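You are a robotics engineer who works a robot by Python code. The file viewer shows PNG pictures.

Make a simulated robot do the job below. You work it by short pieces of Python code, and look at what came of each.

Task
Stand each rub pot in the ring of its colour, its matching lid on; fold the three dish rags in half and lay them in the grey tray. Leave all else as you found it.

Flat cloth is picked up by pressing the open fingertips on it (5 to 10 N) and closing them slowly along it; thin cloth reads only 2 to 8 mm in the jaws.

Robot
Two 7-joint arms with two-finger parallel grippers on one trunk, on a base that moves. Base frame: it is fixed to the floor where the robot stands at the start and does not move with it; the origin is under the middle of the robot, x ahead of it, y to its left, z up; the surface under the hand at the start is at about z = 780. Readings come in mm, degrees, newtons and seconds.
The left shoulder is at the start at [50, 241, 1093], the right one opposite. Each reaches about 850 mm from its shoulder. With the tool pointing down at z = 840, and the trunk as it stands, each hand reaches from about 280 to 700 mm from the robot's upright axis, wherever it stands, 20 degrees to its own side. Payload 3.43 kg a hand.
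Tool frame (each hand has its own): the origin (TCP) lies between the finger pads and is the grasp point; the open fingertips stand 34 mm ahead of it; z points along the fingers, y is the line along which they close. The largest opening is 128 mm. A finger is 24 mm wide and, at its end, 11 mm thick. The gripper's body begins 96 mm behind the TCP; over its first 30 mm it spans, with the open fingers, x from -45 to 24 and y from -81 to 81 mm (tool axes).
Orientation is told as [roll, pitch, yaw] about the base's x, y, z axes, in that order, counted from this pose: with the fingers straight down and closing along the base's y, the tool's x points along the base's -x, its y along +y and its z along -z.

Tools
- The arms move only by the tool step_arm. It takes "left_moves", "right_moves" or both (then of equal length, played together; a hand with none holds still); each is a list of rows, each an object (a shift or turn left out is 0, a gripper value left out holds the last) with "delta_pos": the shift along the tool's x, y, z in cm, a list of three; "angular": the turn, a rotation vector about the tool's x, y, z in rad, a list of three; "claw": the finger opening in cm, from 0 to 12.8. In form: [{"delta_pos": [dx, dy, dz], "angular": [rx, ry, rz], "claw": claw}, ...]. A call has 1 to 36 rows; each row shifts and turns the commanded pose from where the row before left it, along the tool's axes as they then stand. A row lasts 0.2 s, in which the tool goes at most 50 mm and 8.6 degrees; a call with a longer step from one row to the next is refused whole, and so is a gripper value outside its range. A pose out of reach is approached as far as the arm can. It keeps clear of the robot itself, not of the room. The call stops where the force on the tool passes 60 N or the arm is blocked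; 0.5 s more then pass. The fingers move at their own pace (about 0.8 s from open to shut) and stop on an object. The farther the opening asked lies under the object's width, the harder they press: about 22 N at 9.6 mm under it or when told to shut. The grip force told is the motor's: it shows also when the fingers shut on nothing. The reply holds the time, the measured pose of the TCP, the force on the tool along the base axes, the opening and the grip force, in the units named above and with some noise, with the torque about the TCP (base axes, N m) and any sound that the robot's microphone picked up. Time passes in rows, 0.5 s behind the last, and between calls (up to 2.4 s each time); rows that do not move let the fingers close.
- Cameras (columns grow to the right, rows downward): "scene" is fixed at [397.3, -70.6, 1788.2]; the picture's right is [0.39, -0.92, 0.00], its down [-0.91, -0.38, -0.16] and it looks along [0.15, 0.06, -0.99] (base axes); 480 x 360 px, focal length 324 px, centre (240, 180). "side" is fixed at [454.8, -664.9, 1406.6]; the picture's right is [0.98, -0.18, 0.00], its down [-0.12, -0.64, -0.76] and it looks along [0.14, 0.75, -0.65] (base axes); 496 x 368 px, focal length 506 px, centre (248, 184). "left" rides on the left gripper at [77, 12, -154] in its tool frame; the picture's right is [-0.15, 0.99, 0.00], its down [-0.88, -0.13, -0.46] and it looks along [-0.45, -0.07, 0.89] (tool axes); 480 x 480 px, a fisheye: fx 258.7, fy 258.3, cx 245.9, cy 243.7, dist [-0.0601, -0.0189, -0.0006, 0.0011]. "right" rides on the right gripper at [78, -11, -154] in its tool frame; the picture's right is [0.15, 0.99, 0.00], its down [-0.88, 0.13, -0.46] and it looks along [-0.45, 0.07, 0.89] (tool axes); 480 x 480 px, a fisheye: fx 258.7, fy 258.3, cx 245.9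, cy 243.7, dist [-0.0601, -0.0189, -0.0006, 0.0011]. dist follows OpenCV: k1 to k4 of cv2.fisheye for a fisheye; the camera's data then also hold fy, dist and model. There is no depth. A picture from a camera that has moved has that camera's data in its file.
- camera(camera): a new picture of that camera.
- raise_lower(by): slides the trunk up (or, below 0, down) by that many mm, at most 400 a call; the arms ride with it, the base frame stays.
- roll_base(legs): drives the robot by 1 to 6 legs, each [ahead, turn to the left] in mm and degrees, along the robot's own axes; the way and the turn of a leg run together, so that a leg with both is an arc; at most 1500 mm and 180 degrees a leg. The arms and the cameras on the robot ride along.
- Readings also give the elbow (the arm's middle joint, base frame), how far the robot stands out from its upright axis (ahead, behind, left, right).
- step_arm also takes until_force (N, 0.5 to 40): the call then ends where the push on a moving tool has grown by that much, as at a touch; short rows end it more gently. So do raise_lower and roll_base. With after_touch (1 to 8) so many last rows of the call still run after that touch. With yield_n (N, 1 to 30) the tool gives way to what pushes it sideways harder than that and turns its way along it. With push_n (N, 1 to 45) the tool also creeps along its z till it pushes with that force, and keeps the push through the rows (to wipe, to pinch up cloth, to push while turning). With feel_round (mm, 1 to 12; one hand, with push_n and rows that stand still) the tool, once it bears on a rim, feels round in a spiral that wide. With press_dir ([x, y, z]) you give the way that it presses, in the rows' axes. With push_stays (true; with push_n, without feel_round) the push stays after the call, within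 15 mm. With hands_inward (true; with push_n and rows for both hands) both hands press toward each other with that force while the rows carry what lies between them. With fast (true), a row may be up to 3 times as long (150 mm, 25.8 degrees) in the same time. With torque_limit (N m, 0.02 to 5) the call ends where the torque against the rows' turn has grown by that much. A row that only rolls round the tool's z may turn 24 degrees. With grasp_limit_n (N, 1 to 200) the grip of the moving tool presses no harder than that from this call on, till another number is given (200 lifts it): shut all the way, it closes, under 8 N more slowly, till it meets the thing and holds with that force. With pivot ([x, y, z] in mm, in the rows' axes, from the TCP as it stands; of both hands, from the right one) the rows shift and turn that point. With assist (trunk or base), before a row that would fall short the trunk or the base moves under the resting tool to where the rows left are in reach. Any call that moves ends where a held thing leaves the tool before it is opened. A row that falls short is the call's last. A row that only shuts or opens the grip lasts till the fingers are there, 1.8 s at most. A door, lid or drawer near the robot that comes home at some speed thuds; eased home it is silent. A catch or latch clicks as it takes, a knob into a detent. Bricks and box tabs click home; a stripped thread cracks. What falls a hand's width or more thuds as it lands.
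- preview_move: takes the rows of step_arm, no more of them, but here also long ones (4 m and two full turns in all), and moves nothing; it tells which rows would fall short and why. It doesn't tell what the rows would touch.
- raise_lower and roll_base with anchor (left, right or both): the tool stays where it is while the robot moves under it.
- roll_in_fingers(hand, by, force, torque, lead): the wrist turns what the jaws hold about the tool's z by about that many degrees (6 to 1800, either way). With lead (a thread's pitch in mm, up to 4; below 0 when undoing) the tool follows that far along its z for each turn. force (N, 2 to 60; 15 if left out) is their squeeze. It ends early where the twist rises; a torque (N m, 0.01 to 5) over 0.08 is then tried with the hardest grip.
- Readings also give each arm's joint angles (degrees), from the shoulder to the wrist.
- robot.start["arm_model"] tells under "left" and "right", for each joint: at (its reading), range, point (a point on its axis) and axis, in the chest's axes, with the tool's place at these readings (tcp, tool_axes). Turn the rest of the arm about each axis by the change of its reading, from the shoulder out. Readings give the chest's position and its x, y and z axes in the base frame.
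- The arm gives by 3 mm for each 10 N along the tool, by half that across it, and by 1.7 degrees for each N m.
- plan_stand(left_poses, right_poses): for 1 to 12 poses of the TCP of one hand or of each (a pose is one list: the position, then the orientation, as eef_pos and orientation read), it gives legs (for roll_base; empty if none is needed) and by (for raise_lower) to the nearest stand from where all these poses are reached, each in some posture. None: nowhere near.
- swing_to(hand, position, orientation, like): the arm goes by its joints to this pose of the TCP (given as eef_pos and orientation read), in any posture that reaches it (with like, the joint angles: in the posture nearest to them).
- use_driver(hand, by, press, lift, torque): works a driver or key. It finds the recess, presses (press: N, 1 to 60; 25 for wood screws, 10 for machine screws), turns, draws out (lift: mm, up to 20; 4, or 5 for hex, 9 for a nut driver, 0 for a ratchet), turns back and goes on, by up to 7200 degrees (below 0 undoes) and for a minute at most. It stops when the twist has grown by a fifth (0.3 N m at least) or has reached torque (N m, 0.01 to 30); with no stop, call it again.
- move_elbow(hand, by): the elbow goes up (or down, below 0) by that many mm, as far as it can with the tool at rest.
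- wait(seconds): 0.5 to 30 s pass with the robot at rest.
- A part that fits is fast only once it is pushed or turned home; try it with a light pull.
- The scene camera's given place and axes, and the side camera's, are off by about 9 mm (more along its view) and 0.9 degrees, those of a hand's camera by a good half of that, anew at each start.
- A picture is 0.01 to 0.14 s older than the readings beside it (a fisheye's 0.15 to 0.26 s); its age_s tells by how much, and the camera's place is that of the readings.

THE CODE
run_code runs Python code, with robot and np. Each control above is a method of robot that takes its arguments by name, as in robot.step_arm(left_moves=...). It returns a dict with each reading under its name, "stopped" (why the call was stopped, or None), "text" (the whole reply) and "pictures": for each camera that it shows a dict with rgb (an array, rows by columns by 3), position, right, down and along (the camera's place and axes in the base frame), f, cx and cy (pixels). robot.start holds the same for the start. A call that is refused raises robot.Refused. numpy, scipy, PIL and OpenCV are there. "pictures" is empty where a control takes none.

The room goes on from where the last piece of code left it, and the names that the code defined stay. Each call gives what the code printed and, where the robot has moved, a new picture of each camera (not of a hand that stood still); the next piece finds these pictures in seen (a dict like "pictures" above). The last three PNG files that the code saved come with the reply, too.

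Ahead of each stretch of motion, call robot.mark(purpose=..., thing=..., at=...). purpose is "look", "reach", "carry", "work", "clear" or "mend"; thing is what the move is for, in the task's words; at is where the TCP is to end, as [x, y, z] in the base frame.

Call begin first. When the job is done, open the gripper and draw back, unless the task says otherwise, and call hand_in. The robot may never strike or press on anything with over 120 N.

Request:
begin()

```text
The code runs in /workdir/runs/start0.
time: 0.0
left_eef_pos: [514.5, 128.8, 974.8]
left_orientation: [-0.1, 0.0, 0.1]
left_force: [0.0, 0.0, 0.0]
left_moment: [0.0, 0.0, 0.0]
left_finger_gap: 127.8
left_gripper_force: 0.0
left_joint angles: [104.2, 26.3, -89.9, 80.3, 101.6, -98.2, 55.0]
left_elbow: [328.0, 360.0, 1163.0]
right_eef_pos: [341.9, -147.2, 941.4]
right_orientation: [0.1, 0.2, -0.1]
right_force: [0.0, 0.0, 0.0]
right_moment: [0.0, 0.0, 0.0]
right_finger_gap: 127.8
right_gripper_force: 0.1
right_joint angles: [97.9, 43.2, -81.0, 124.7, -76.8, 98.3, -96.9]
right_elbow: [287.0, -439.0, 1129.0]
trunk travel left (down, up): [-264.0, 137.0]
robot x, y, heading: [2.5, 2.3, -0.0]
stands out: [560.0, 280.0, 420.0, 500.0]
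chest position: [0.0, 0.0, 1093.0]
chest axes: [[1.0, 0.0, 0.0], [0.0, 1.0, 0.0], [0.0, 0.0, 1.0]]
at 0 s; pictures: scene, right, left, side
```

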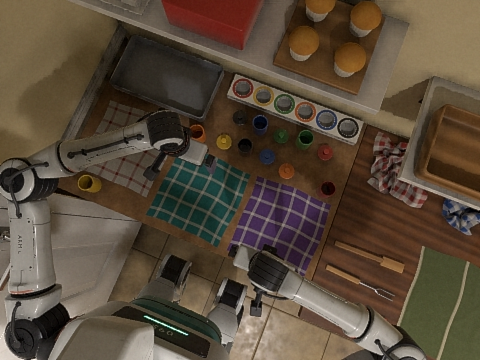

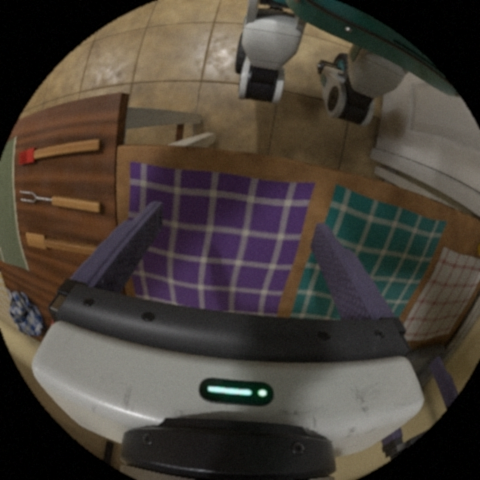

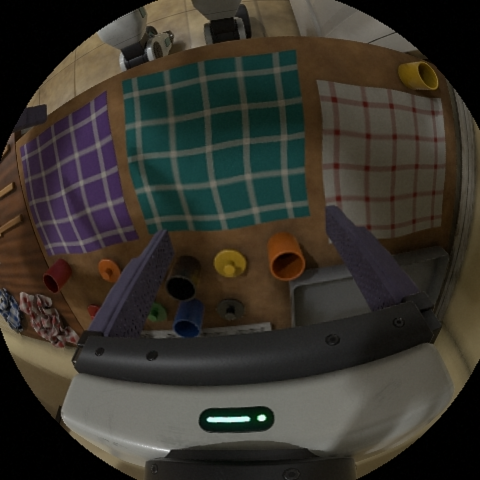

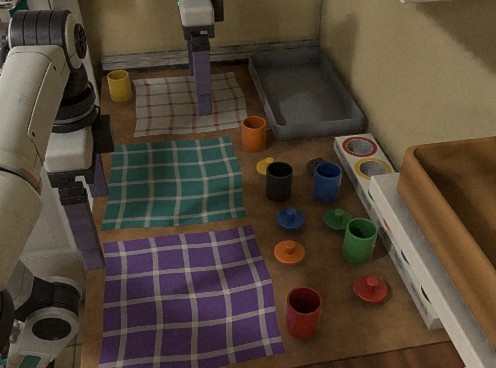

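```python
import numpy as np, cv2, json
from PIL import Image
print(robot.start.keys())
for k,v in robot.start.items():
    if k not in('pictures','text'): print(k, v)
P=robot.start['pictures']
for n,p in P.items():
    print(n,{k:v for k,v in p.items() if k!='rgb'})
def save(p,name,box=None,s=3,gain=1.0):
    im=p['rgb'] if isinstance(p,dict) else p
    if box: im=im[box[1]:box[3],box[0]:box[2]]
    im=np.clip(im.astype(float)*gain,0,255).astype(np.uint8)
    im=cv2.resize(im,None,fx=s,fy=s,interpolation=cv2.INTER_CUBIC)
    Image.fromarray(im).save(name)
save(P['scene'],'a.png',(50,20,400,300),4,1.4)
save(P['side'],'b.png',None,3,1.4)
save(P['left'],'c.png',None,3,1.5)
```

```text
dict_keys(['stopped', 'text', 'time', 'left_eef_pos', 'left_orientation', 'left_force', 'left_moment', 'left_finger_gap', 'left_gripper_force', 'left_joint angles', 'left_elbow', 'right_eef_pos', 'right_orientation', 'right_force', 'right_moment', 'right_finger_gap', 'right_gripper_force', 'right_joint angles', 'right_elbow', 'trunk travel left (down, up)', 'robot x, y, heading', 'stands out', 'chest position', 'chest axes', 'pictures', 'arm_model'])
stopped None
time 0.0
left_eef_pos [514.5, 128.8, 974.8]
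left_orientation [-0.1, 0.0, 0.1]
left_force [0.0, 0.0, 0.0]
left_moment [0.0, 0.0, 0.0]
left_finger_gap 127.8
left_gripper_force 0.0
left_joint angles [104.2, 26.3, -89.9, 80.3, 101.6, -98.2, 55.0]
left_elbow [328.0, 360.0, 1163.0]
right_eef_pos [341.9, -147.2, 941.4]
right_orientation [0.1, 0.2, -0.1]
right_force [0.0, 0.0, 0.0]
right_moment [0.0, 0.0, 0.0]
right_finger_gap 127.8
right_gripper_force 0.1
right_joint angles [97.9, 43.2, -81.0, 124.7, -76.8, 98.3, -96.9]
right_elbow [287.0, -439.0, 1129.0]
trunk travel left (down, up) [-264.0, 137.0]
robot x, y, heading [2.5, 2.3, -0.0]
stands out [560.0, 280.0, 420.0, 500.0]
chest position [0.0, 0.0, 1093.0]
chest axes [[1.0, 0.0, 0.0], [0.0, 1.0, 0.0], [0.0, 0.0, 1.0]]
arm_model {'left': {'at': [104.19, 26.28, -89.95, 80.32, 101.63, -98.2, 54.96], 'range': [[-66.0, 170.0], [-23.0, 147.0], [-147.0, 147.0], [2.0, 144.0], [-164.0, 164.0], [-115.0, 115.0], [-172.0, 172.0]], 'point': [[50.0, 176.7, 0.0], [50.0, 241.1, 0.0], [130.8, 282.3, 20.4], [328.1, 360.5, 70.3], [398.4, 294.5, 88.2], [514.5, 129.4, 117.8], [514.5, 129.3, 62.8]], 'axis': [[0.0, -1.0, 0.0], [-0.2452, 0.0, 0.9695], [-0.8693, -0.4428, -0.2198], [0.2456, -0.0008, -0.9694], [-0.5691, 0.8094, -0.1448], [-0.8182, -0.575, 0.0012], [-0.0002, 0.0024, 1.0]], 'slides': [False, False, False, False, False, False, False], 'tcp': [514.5, 128.8, -118.2], 'tool_axes': [[-1.0, -0.0011, -0.0002], [-0.0011, 1.0, -0.0024], [0.0002, -0.0024, -1.0]]}, 'right': {'at': [97.86, 43.23, -81.0, 124.72, -76.77, 98.34, -96.92], 'range': [[-66.0, 170.0], [-23.0, 147.0], [-147.0, 147.0], [2.0, 144.0], [-164.0, 164.0], [-115.0, 115.0], [-172.0, 172.0]], 'point': [[50.0, -176.8, 0.0], [50.0, -241.2, 0.0], [117.1, -304.8, 9.3], [286.7, -439.1, 35.9], [317.7, -347.9, 54.4], [342.6, -147.6, 84.3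], [342.4, -147.5, 29.3]], 'axis': [[0.0, -1.0, 0.0], [0.1368, 0.0, -0.9906], [0.7218, -0.6849, 0.0997], [-0.2413, -0.114, 0.9637], [0.1221, 0.9816, 0.1467], [-0.9924, 0.1229, 0.0035], [-0.0032, 0.0021, -1.0]], 'slides': [False, False, False, False, False, False, False], 'tcp': [341.9, -147.2, -151.7], 'tool_axes': [[-1.0, 0.0024, 0.0032], [0.0024, 1.0, 0.0021], [-0.0032, 0.0021, -1.0]]}}
scene {'position': array([ 397.3,  -70.6, 1788.2]), 'right': array([ 0.3888, -0.9213,  0.    ]), 'down': array([-0.9095, -0.3838, -0.1597]), 'along': array([ 0.1471,  0.0621, -0.9872]), 'f': 323.8, 'cx': 240.0, 'cy': 180.0, 'age_s': 0.109}
right {'position': array([ 265.2, -159.4, 1096.2]), 'right': array([-0.1447,  0.9895,  0.0018]), 'down': array([0.8822, 0.1282, 0.4531]), 'along': array([ 0.4481,  0.0672, -0.8914]), 'f': 258.7, 'cx': 245.9, 'cy': 243.7, 'fy': 258.3, 'dist': array([-0.0601, -0.0189, -0.0006,  0.0011]), 'model': 'fisheye', 'age_s': 0.22}
left {'position': array([ 437.3,  140.6, 1129.3]), 'right': array([ 0.1451,  0.9894, -0.0031]), 'down': array([ 0.8806, -0.1277,  0.4564]), 'along': array([ 0.4512, -0.0689, -0.8897]), 'f': 258.7, 'cx': 245.9, 'cy': 243.7, 'fy': 258.3, 'dist': array([-0.0601, -0.0189, -0.0006,  0.0011]), 'model': 'fisheye', 'age_s': 0.173}
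side {'position': array([ 454.8, -664.9, 1406.6]), 'right': array([ 0.983 , -0.1835,  0.    ]), 'down': array([-0.1187, -0.6362, -0.7623]), 'along': array([ 0.1399,  0.7494, -0.6472]), 'f': 505.5, 'cx': 248.0, 'cy': 184.0, 'age_s': 0.059}
at 0 s; pictures: a.png, b.png, c.png
```

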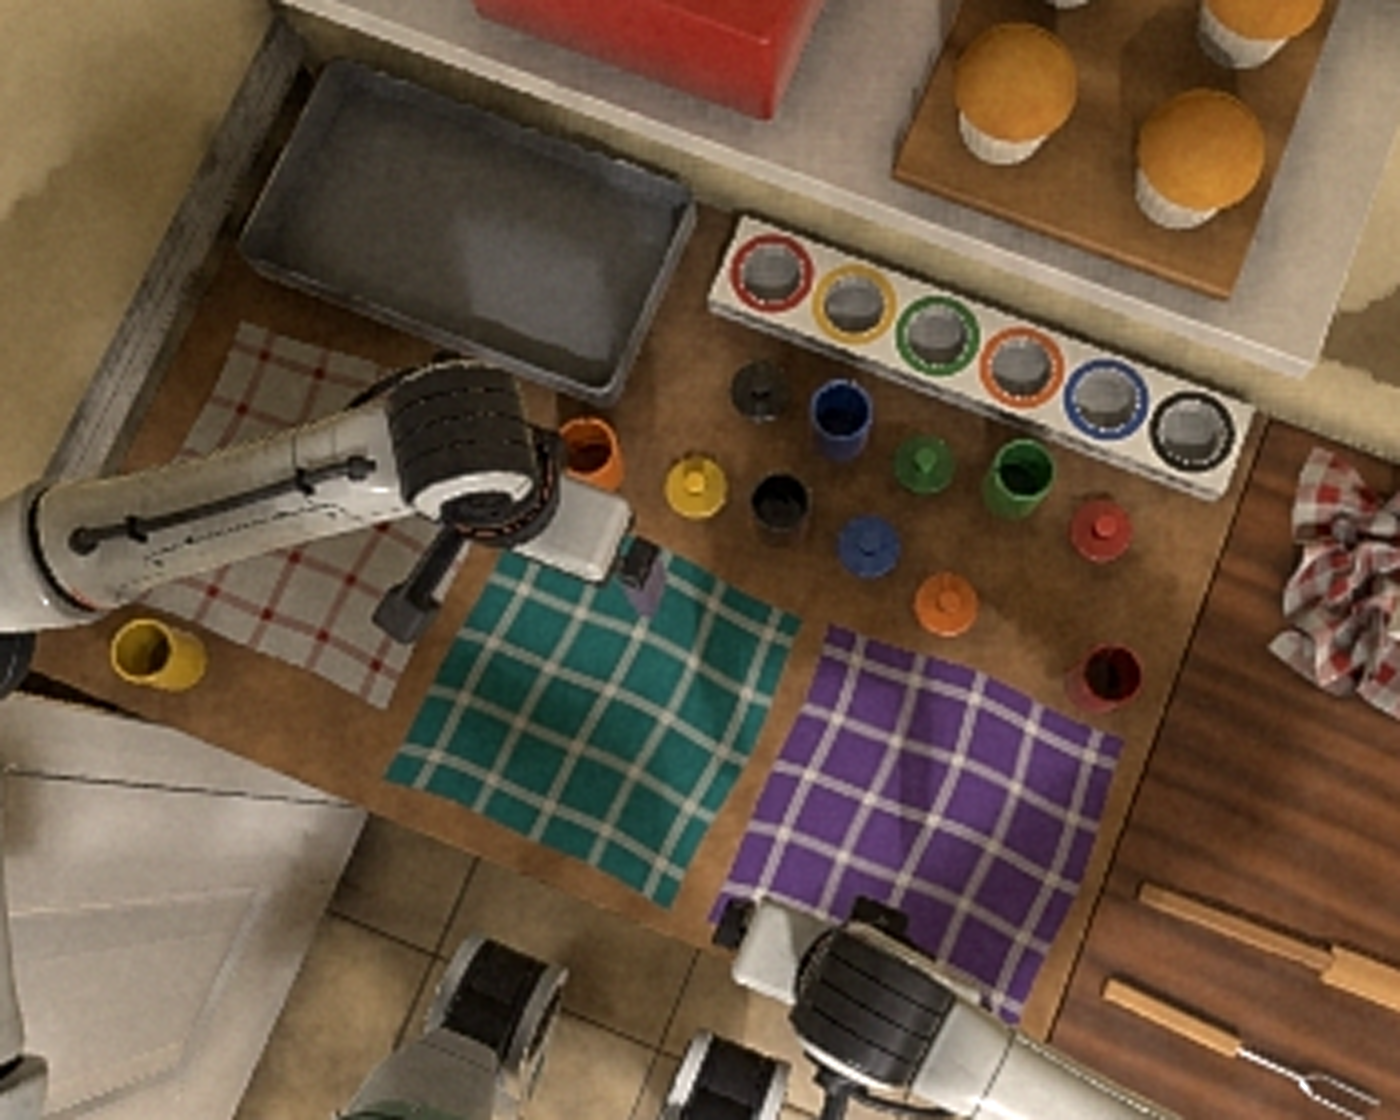

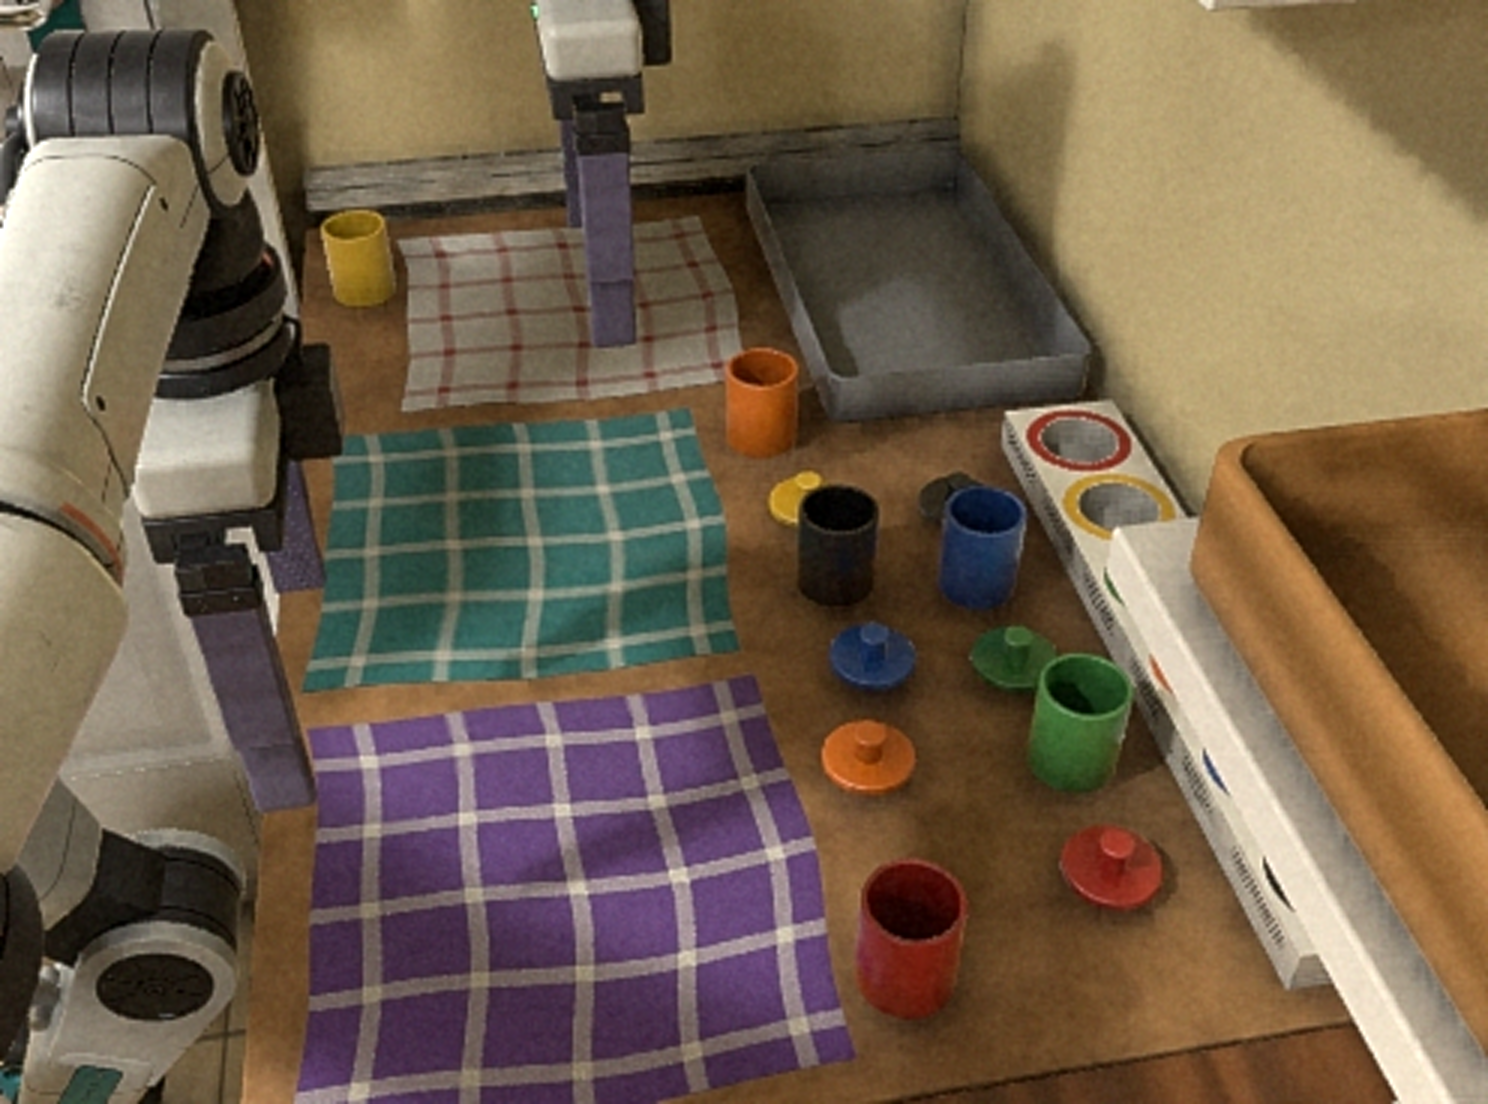

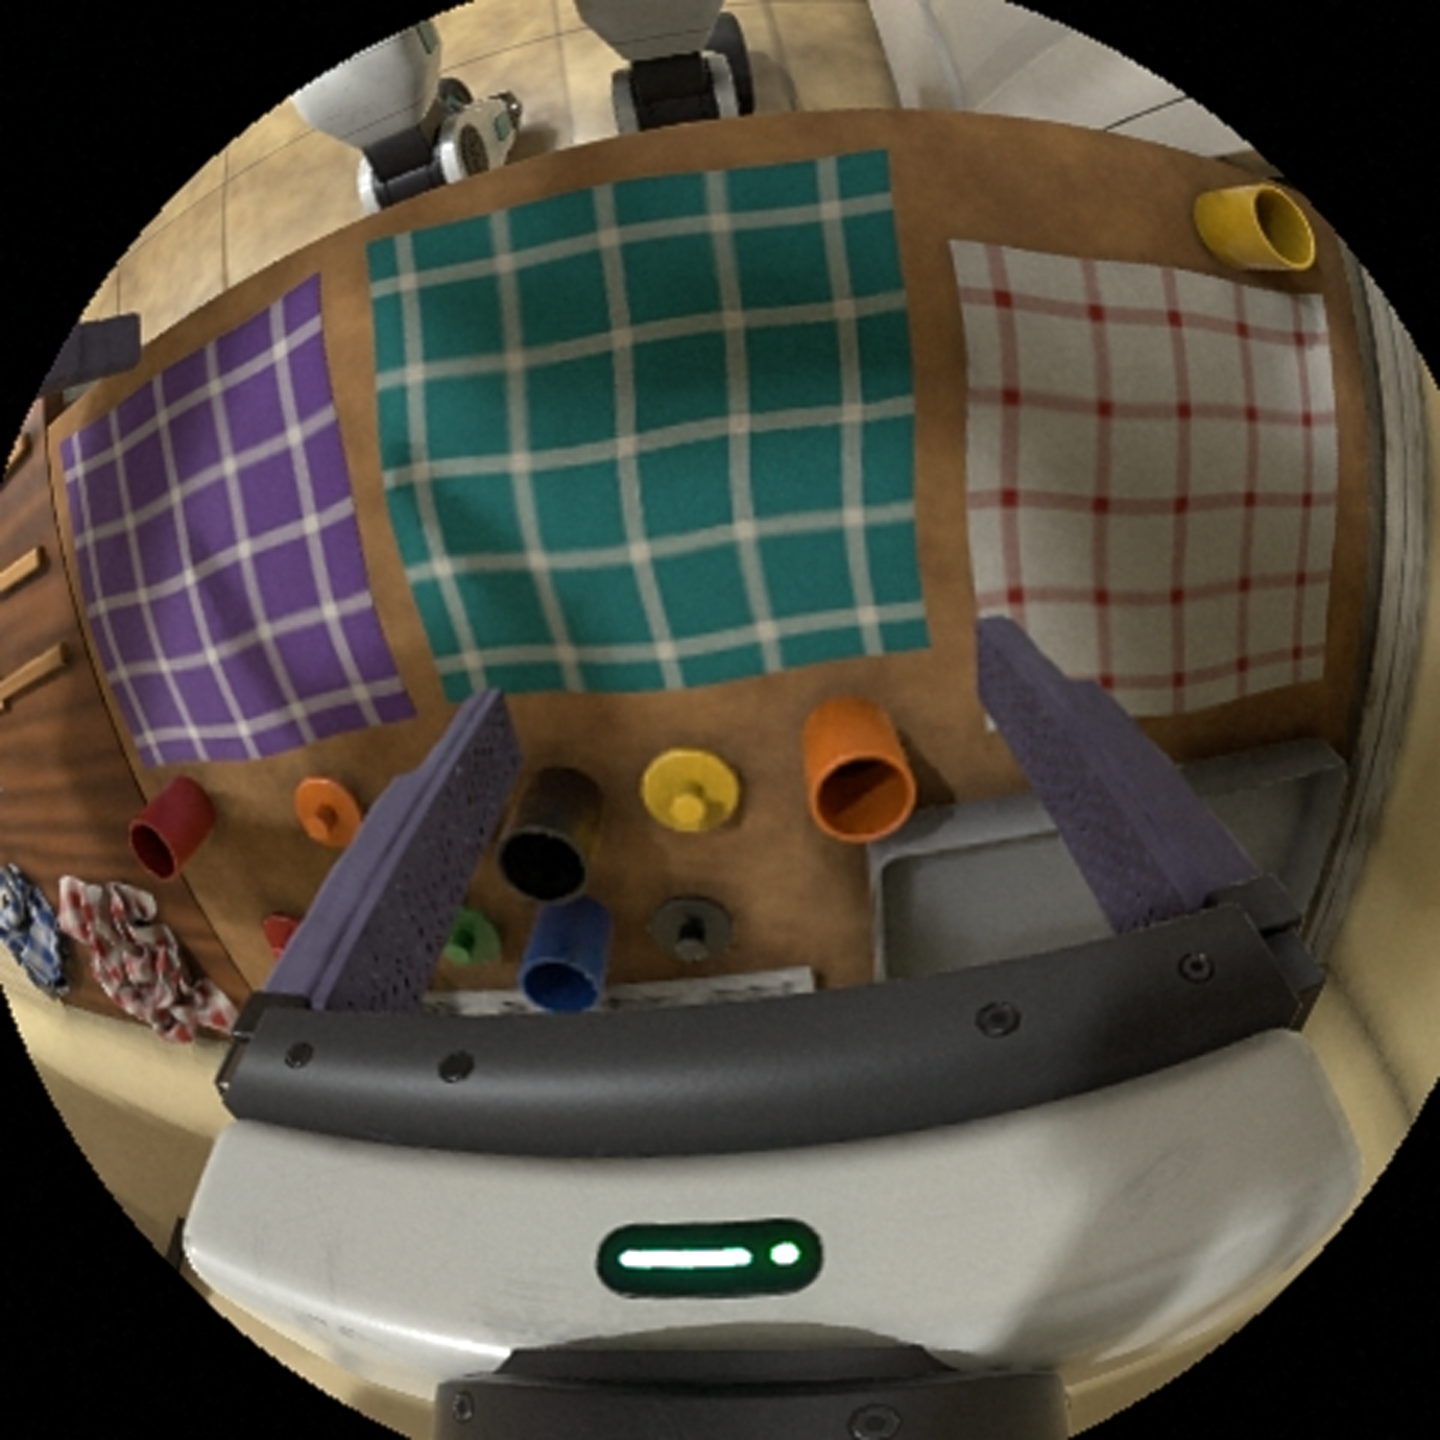

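```python
from scipy.spatial.transform import Rotation as Rot
from scipy.optimize import least_squares
def cam(n,k=6):
    ps=[robot.camera(camera=n)['pictures'][n] for _ in range(k)]
    p=dict(ps[-1]); p['rgb']=np.mean([q['rgb'].astype(float) for q in ps],0)
    for key in('position','right','down','along'): p[key]=np.mean([q[key] for q in ps],0)
    return p
def RM(p):
    M=np.array([p['right'],p['down'],p['along']],float)
    u,s,vt=np.linalg.svd(M); return u@vt
def proj(p,X):
    X=np.atleast_2d(np.array(X,float)); c=(X-p['position'])@RM(p).T
    if p.get('model')=='fisheye':
        r=np.hypot(c[:,0],c[:,1]); th=np.arctan2(r,c[:,2]); k=p['dist']
        td=th*(1+k[0]*th**2+k[1]*th**4+k[2]*th**6+k[3]*th**8)
        s=td/np.maximum(r,1e-9)
        return np.c_[p['cx']+p['f']*c[:,0]*s,p['cy']+p['fy']*c[:,1]*s]
    return np.c_[p['cx']+p['f']*c[:,0]/c[:,2],p['cy']+p['f']*c[:,1]/c[:,2]]
def ray(p,uv):
    uv=np.atleast_2d(np.array(uv,float))
    if p.get('model')=='fisheye':
        a=(uv[:,0]-p['cx'])/p['f']; b=(uv[:,1]-p['cy'])/p['fy']; td=np.hypot(a,b); th=td.copy(); k=p['dist']
        for _ in range(30): th=td/(1+k[0]*th**2+k[1]*th**4+k[2]*th**6+k[3]*th**8)
        s=np.sin(th)/np.maximum(td,1e-9); d=np.c_[a*s,b*s,np.cos(th)]
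    else:
        d=np.c_[(uv[:,0]-p['cx'])/p['f'],(uv[:,1]-p['cy'])/p['f'],np.ones(len(uv))]
    d=d@RM(p); return d/np.linalg.norm(d,axis=1)[:,None]
def onz(p,uv,z):
    d=ray(p,uv); t=(z-p['position'][2])/d[:,2]; return p['position']+d*t[:,None]
def tri(obs):
    A=np.zeros((3,3));b=np.zeros(3)
    for p,uv in obs:
        d=ray(p,uv)[0]; M=np.eye(3)-np.outer(d,d); A+=M; b+=M@p['position']
    X=np.linalg.solve(A,b); return X,[np.round(proj(p,X)[0]-uv,1) for p,uv in obs]
def ortho(p,z,xr,yr,s=2,gain=1.4,grid=50,name=None):
    xs=np.arange(xr[1],xr[0],-1/s); ys=np.arange(yr[1],yr[0],-1/s)
    Y,X=np.meshgrid(ys,xs); uv=proj(p,np.c_[X.ravel(),Y.ravel(),np.full(X.size,z)]).astype(np.float32)
    im=cv2.remap(p['rgb'].astype(np.float32),uv[:,0].reshape(X.shape),uv[:,1].reshape(X.shape),cv2.INTER_CUBIC)
    im=np.clip(im*gain,0,255).astype(np.uint8).copy()
    if grid:
        for x in np.arange(np.ceil(xr[0]/grid)*grid,xr[1],grid):
            r=int((xr[1]-x)*s); cv2.putText(im,str(int(x)),(2,r-2),0,0.45,(255,255,255),1)
            for y in np.arange(np.ceil(yr[0]/grid)*grid,yr[1],grid):
                c=int((yr[1]-y)*s); cv2.drawMarker(im,(c,r),(255,255,255),cv2.MARKER_CROSS,7,1)
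        for y in np.arange(np.ceil(yr[0]/grid)*grid,yr[1],grid):
            c=int((yr[1]-y)*s); cv2.putText(im,str(int(y)),(c+2,12),0,0.45,(255,255,255),1)
    if name: Image.fromarray(im).save(name)
    return im
C0={n:cam(n,8) for n in('scene','side','left','right')}
print(robot.camera(camera='scene')['time'] if 'time' in robot.camera(camera='scene') else '')
ortho(C0['scene'],780,(230,850),(-350,550),1.6,name='a.png')
ortho(C0['side'],780,(230,850),(-350,550),1.6,name='b.png')
ortho(C0['left'],780,(230,850),(-350,550),1.6,name='c.png');
```

```text
at 0 s; pictures: a.png, b.png, c.png
```

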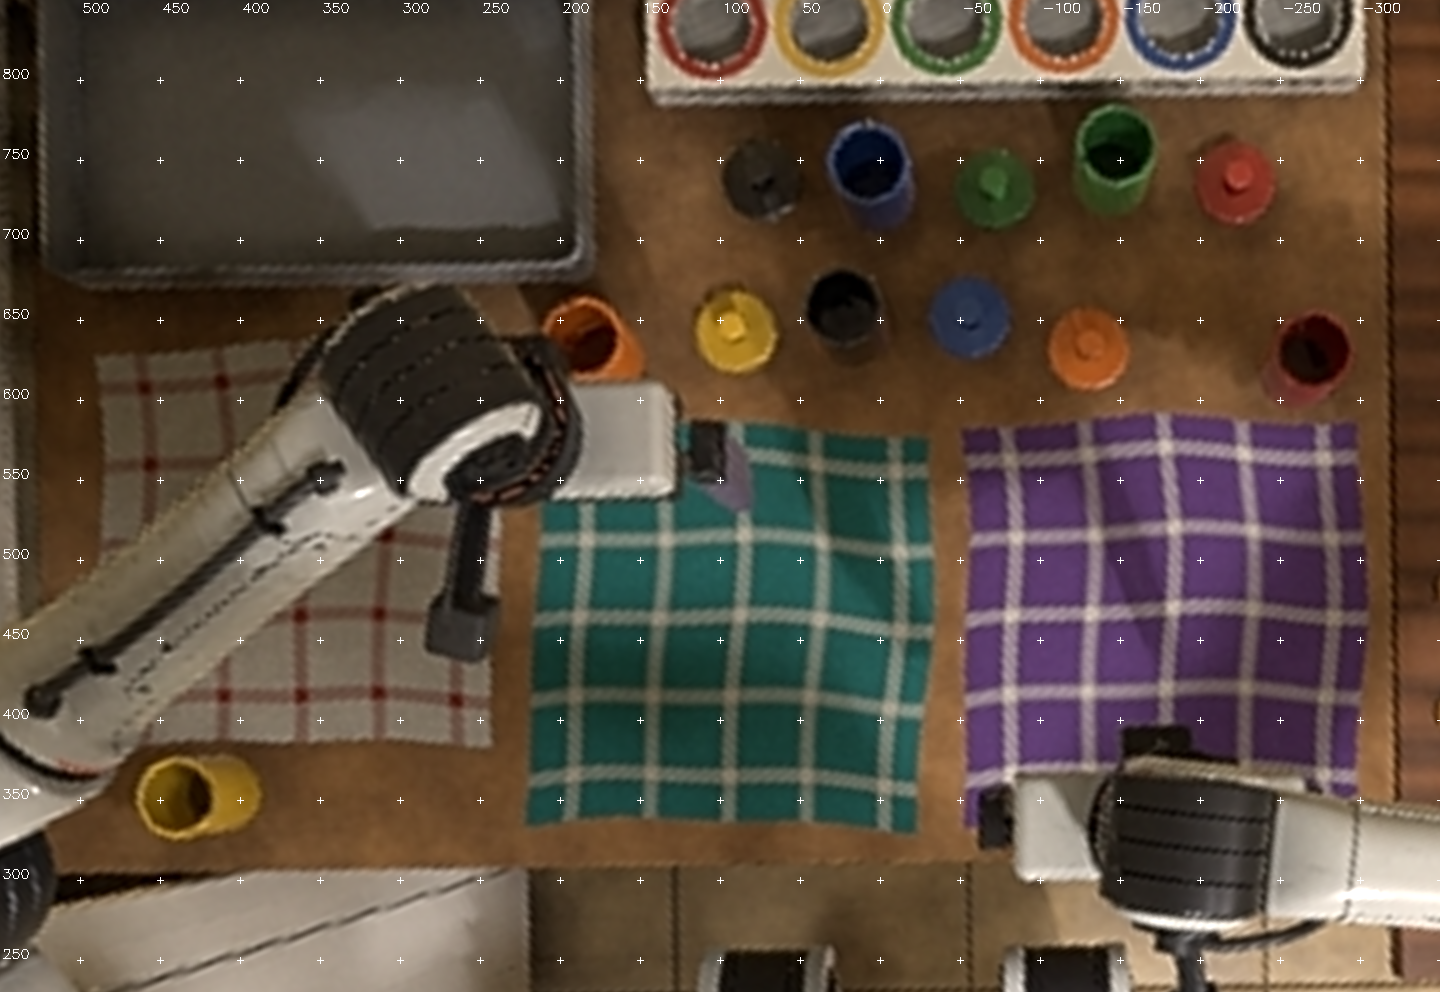

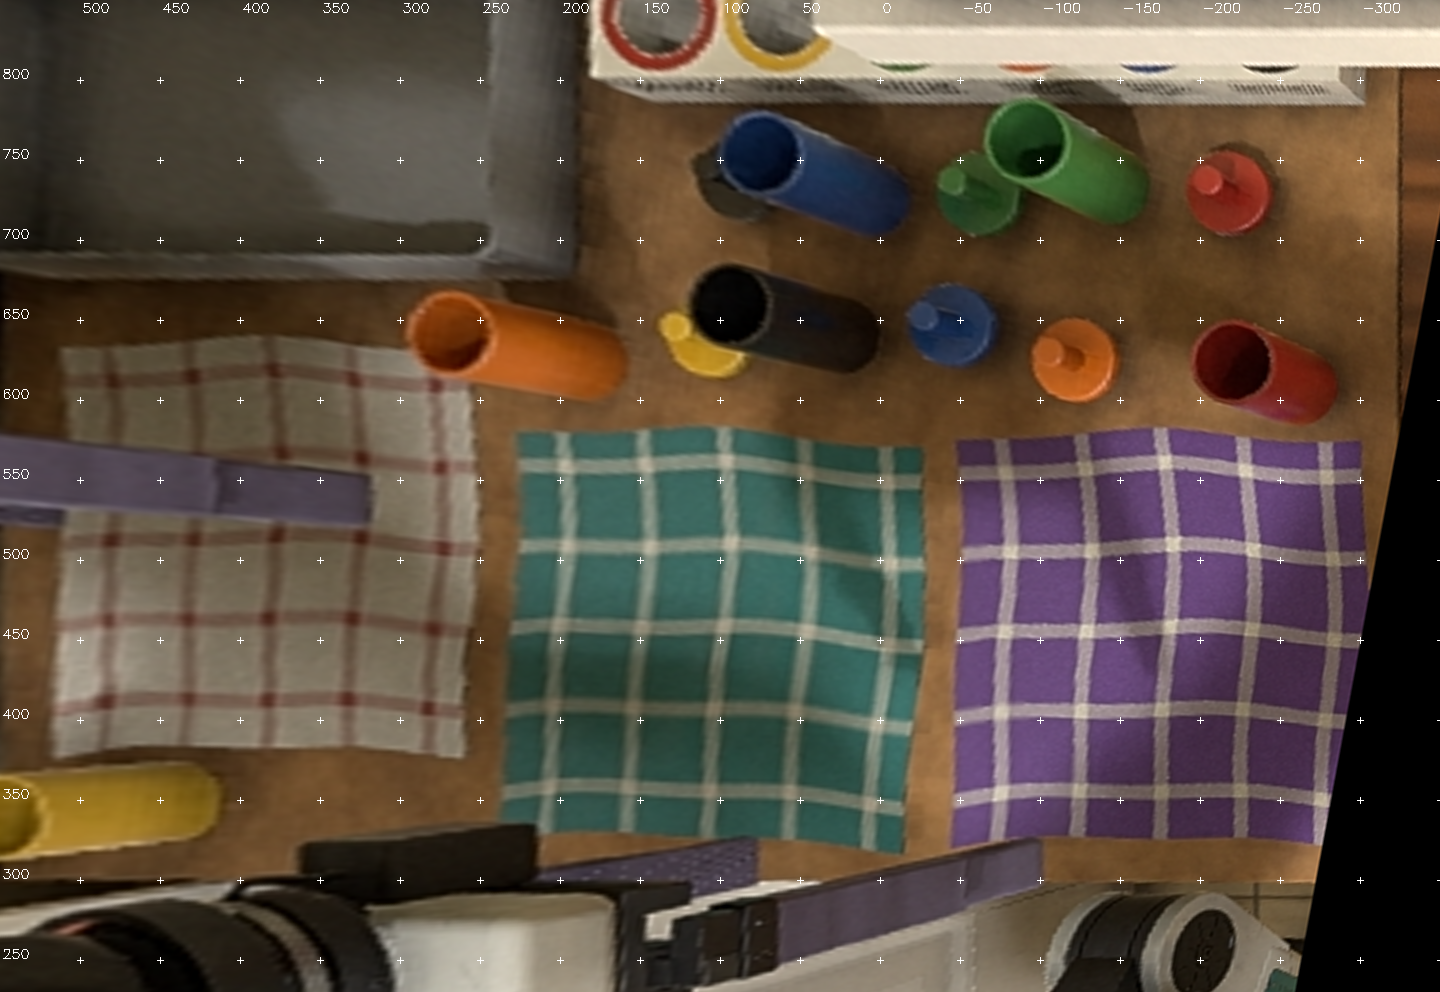

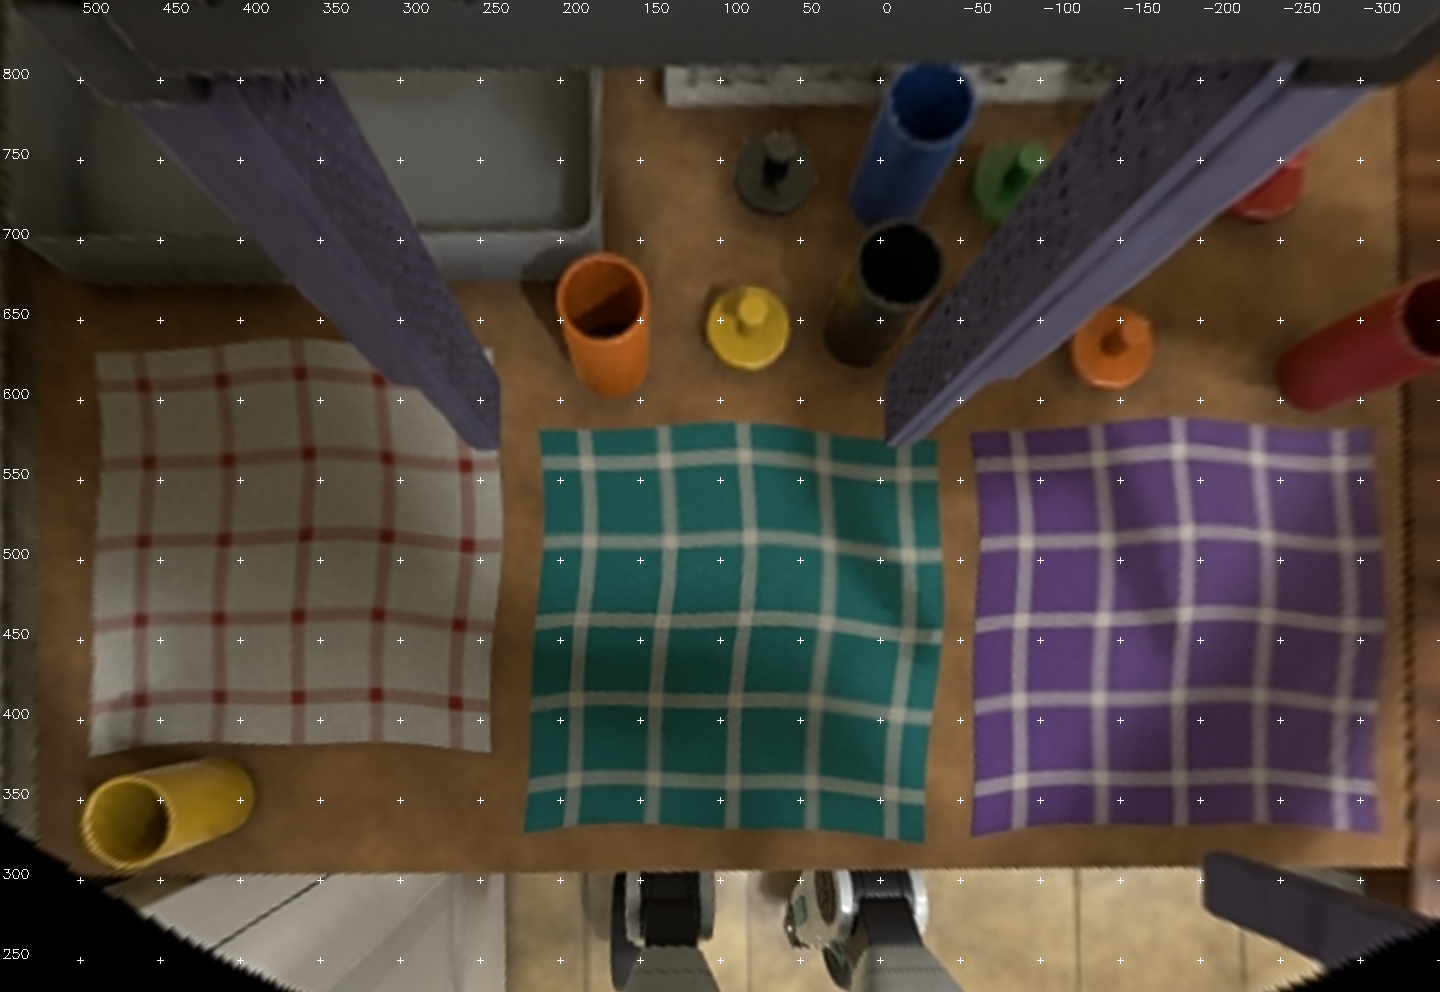

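```python
ortho(C0['right'],780,(230,850),(-350,550),1.6,name='a.png',gain=1.2)
save(C0['side'],'b.png',(230,100,460,350),6,1.5)
save(C0['scene'],'c.png',(190,50,400,210),7,1.3)
```

```text
at 0 s; pictures: a.png, b.png, c.png
```

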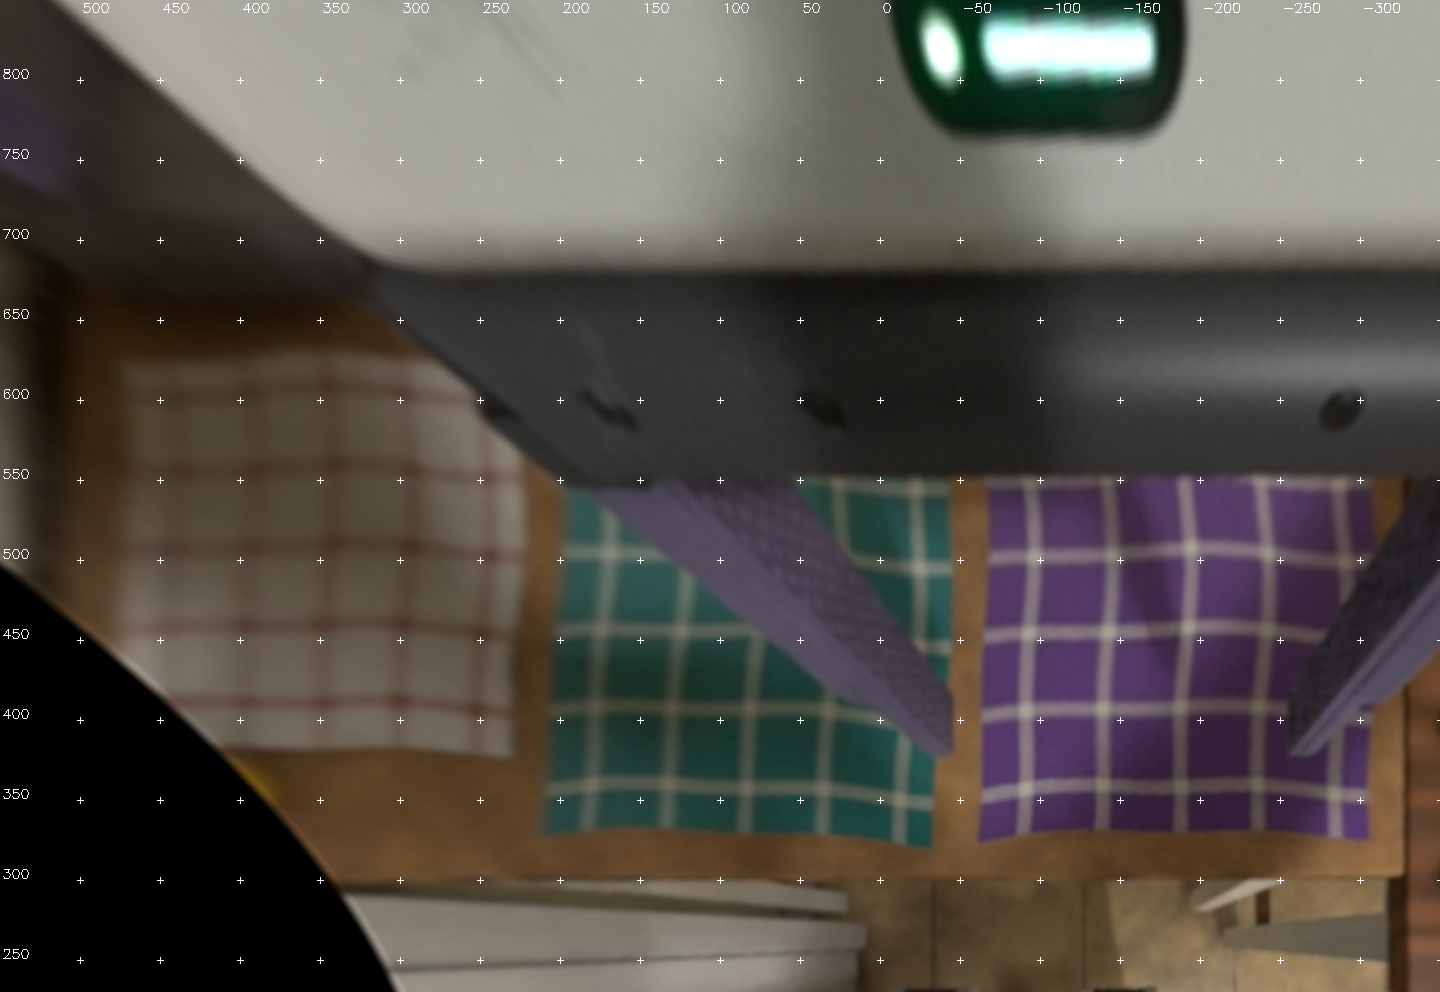

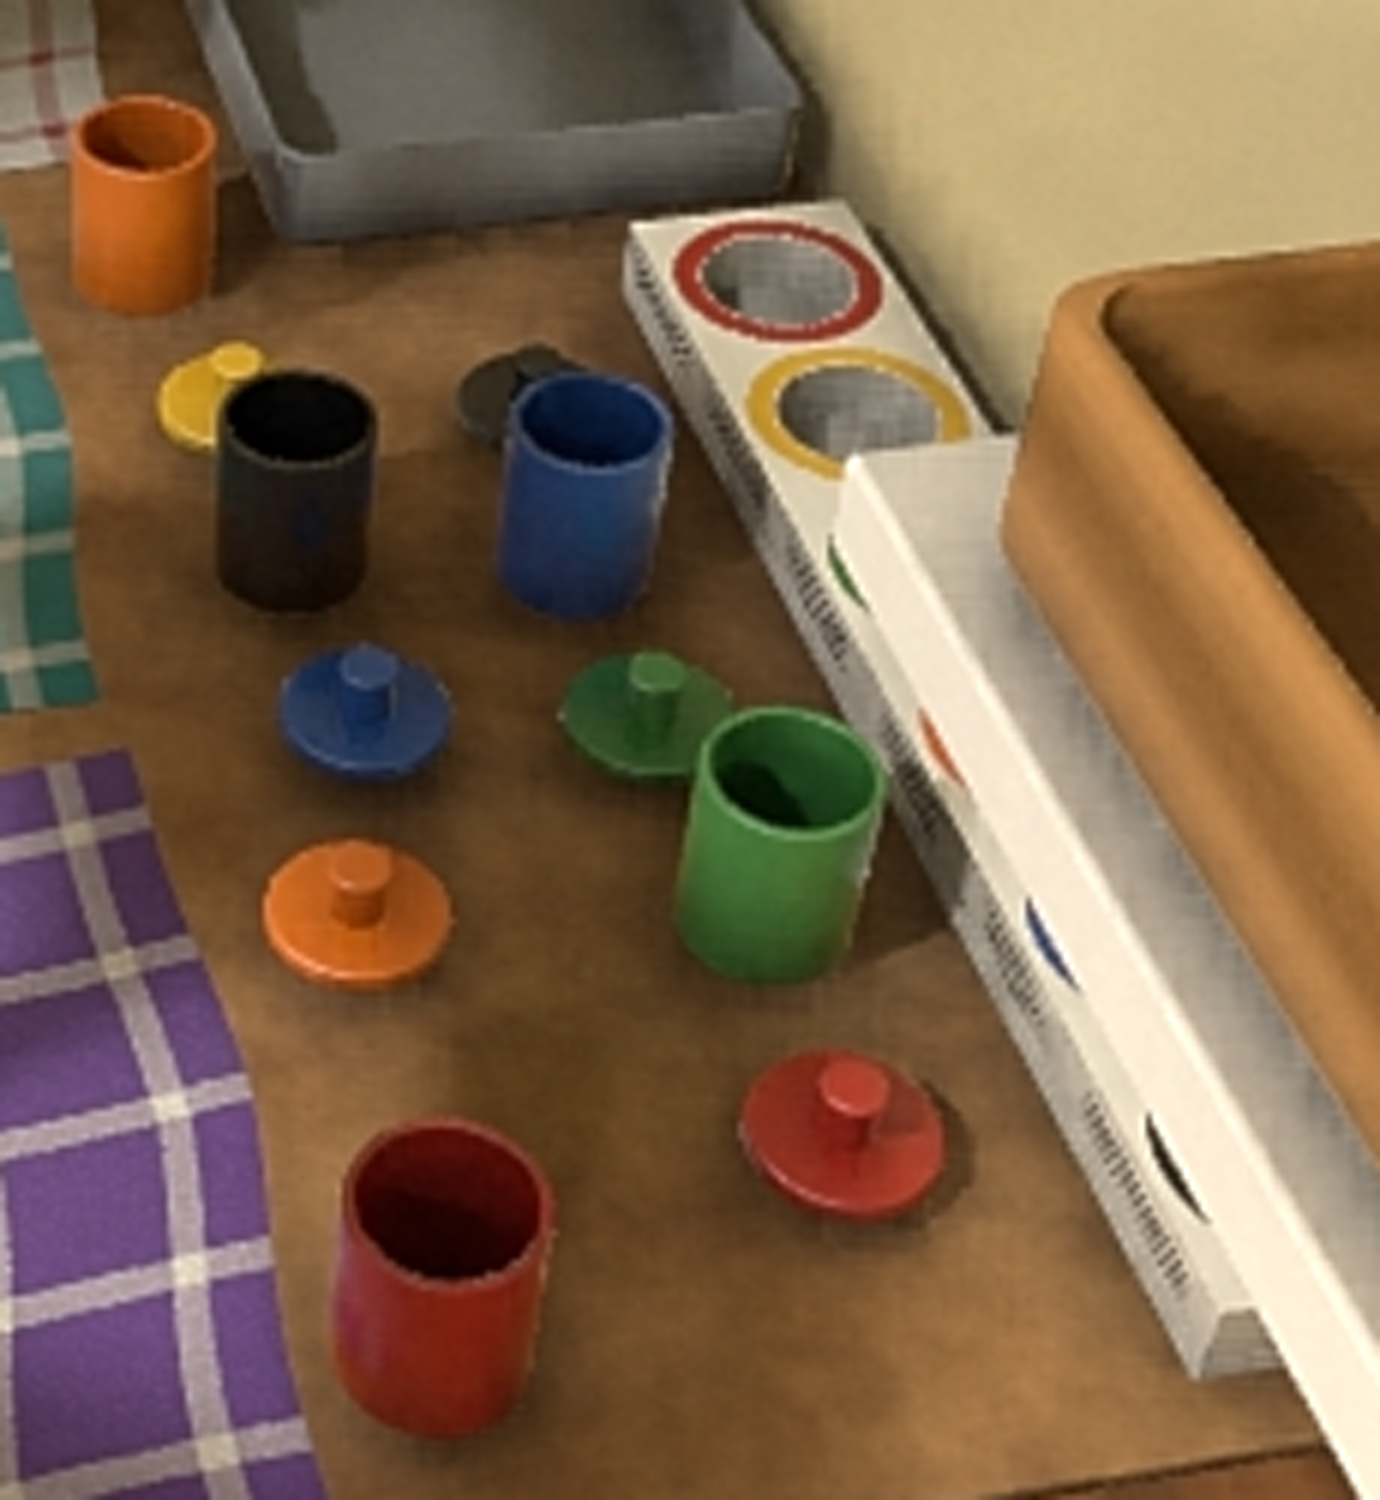

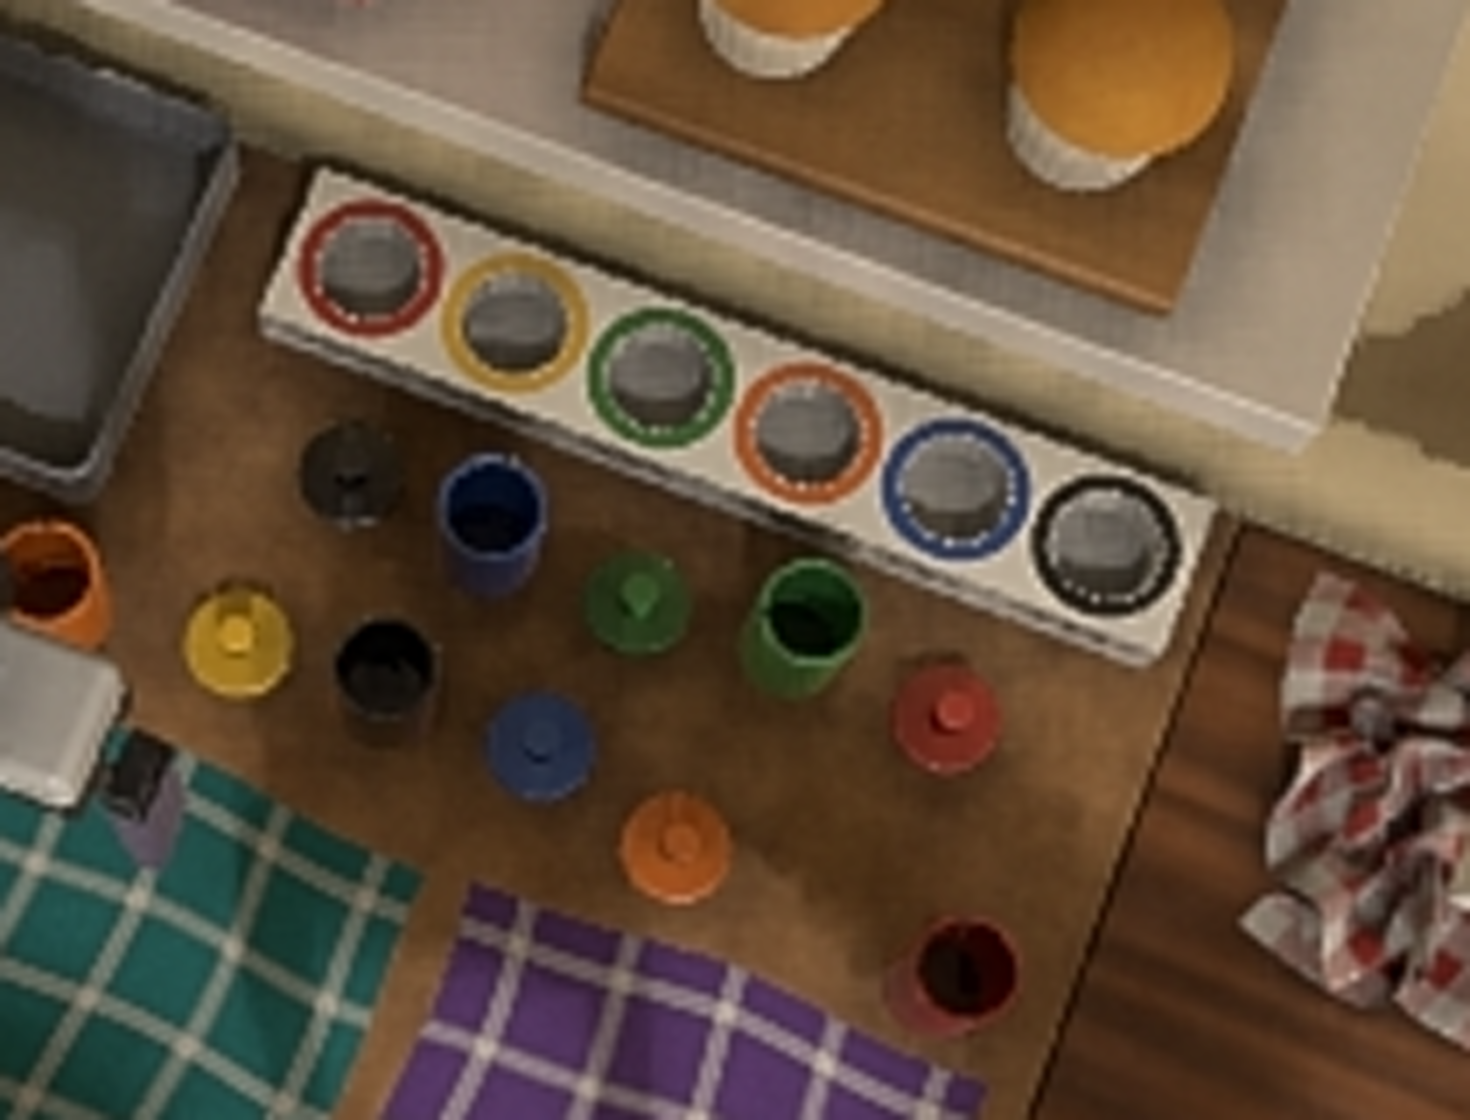

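```python
from scipy import ndimage as ndi
S=1.6
def o2w(c,r): return np.array([850-r/S,550-c/S])
O={n:ortho(C0[n],780,(230,850),(-350,550),S,gain=1,grid=0).astype(float) for n in C0}
def crossresp(im,white):
    g=np.log(im[...,0]+8)-np.log(im[...,1]+8) if white else np.log(im.mean(2)+8)
    a=-ndi.gaussian_filter(g,(9,4),order=(0,2)); b=-ndi.gaussian_filter(g,(4,9),order=(2,0))
    return a,b
def refine(ab,c,r,w=13):
    a,b=ab
    for _ in range(3):
        ci,ri=int(round(c)),int(round(r))
        row=a[ri,ci-w:ci+w+1]; k=np.argmax(row); 
        if k in(0,2*w): return None
        c=ci-w+k+0.5*(row[k-1]-row[k+1])/(row[k-1]-2*row[k]+row[k+1])
        col=b[ri-w:ri+w+1,int(round(c))]; k=np.argmax(col)
        if k in(0,2*w): return None
        r=ri-w+k+0.5*(col[k-1]-col[k+1])/(col[k-1]-2*col[k]+col[k+1])
    return c,r
G={'w':([143,222,302,382,462],[380,459,539,618,698]),'t':([582,661,742,822,902],[462,545,622,703,782]),'p':([1021,1103,1183,1263,1343],[458,538,618,700,780])}
def off(n,c,r):
    if n=='left': return 0,0
    if n=='scene': return np.interp(c,[143,1343],[2,-14]),-3
    if n=='side': return np.interp(c,[143,582,1343],[-33,-20,-14]),np.interp(c,[143,1343],[0,13])
    if n=='right': return np.interp(c,[143,582,1021,1343],[35,20,8,-3]),10
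AB={(n,w):crossresp(O[n],w) for n in O for w in(0,1)}
obs={}
for g,(cs,rs) in G.items():
    for i,r in enumerate(rs):
        for j,c in enumerate(cs):
            q=refine(AB['left',int(g=='w')],c,r,18)
            if q is None: q=(c,r)
            for n in O:
                if n=='right' and g=='w': continue
                dc,dr=off(n,*q); z=refine(AB[n,int(g=='w')],q[0]+dc,q[1]+dr)
                if z is not None: obs[(g,i,j,n)]=z
ims=[]
for n in O:
    im=np.clip(O[n]*1.4,0,255).astype(np.uint8).copy()
    for k,z in obs.items():
        if k[3]==n: cv2.circle(im,(int(z[0]),int(z[1])),5,(255,255,0),2)
    ims.append(im[330:860])
Image.fromarray(np.vstack(ims[:2])).save('a.png');Image.fromarray(np.vstack(ims[2:])).save('b.png')
```

```text
at 0 s; pictures: a.png, b.png
```

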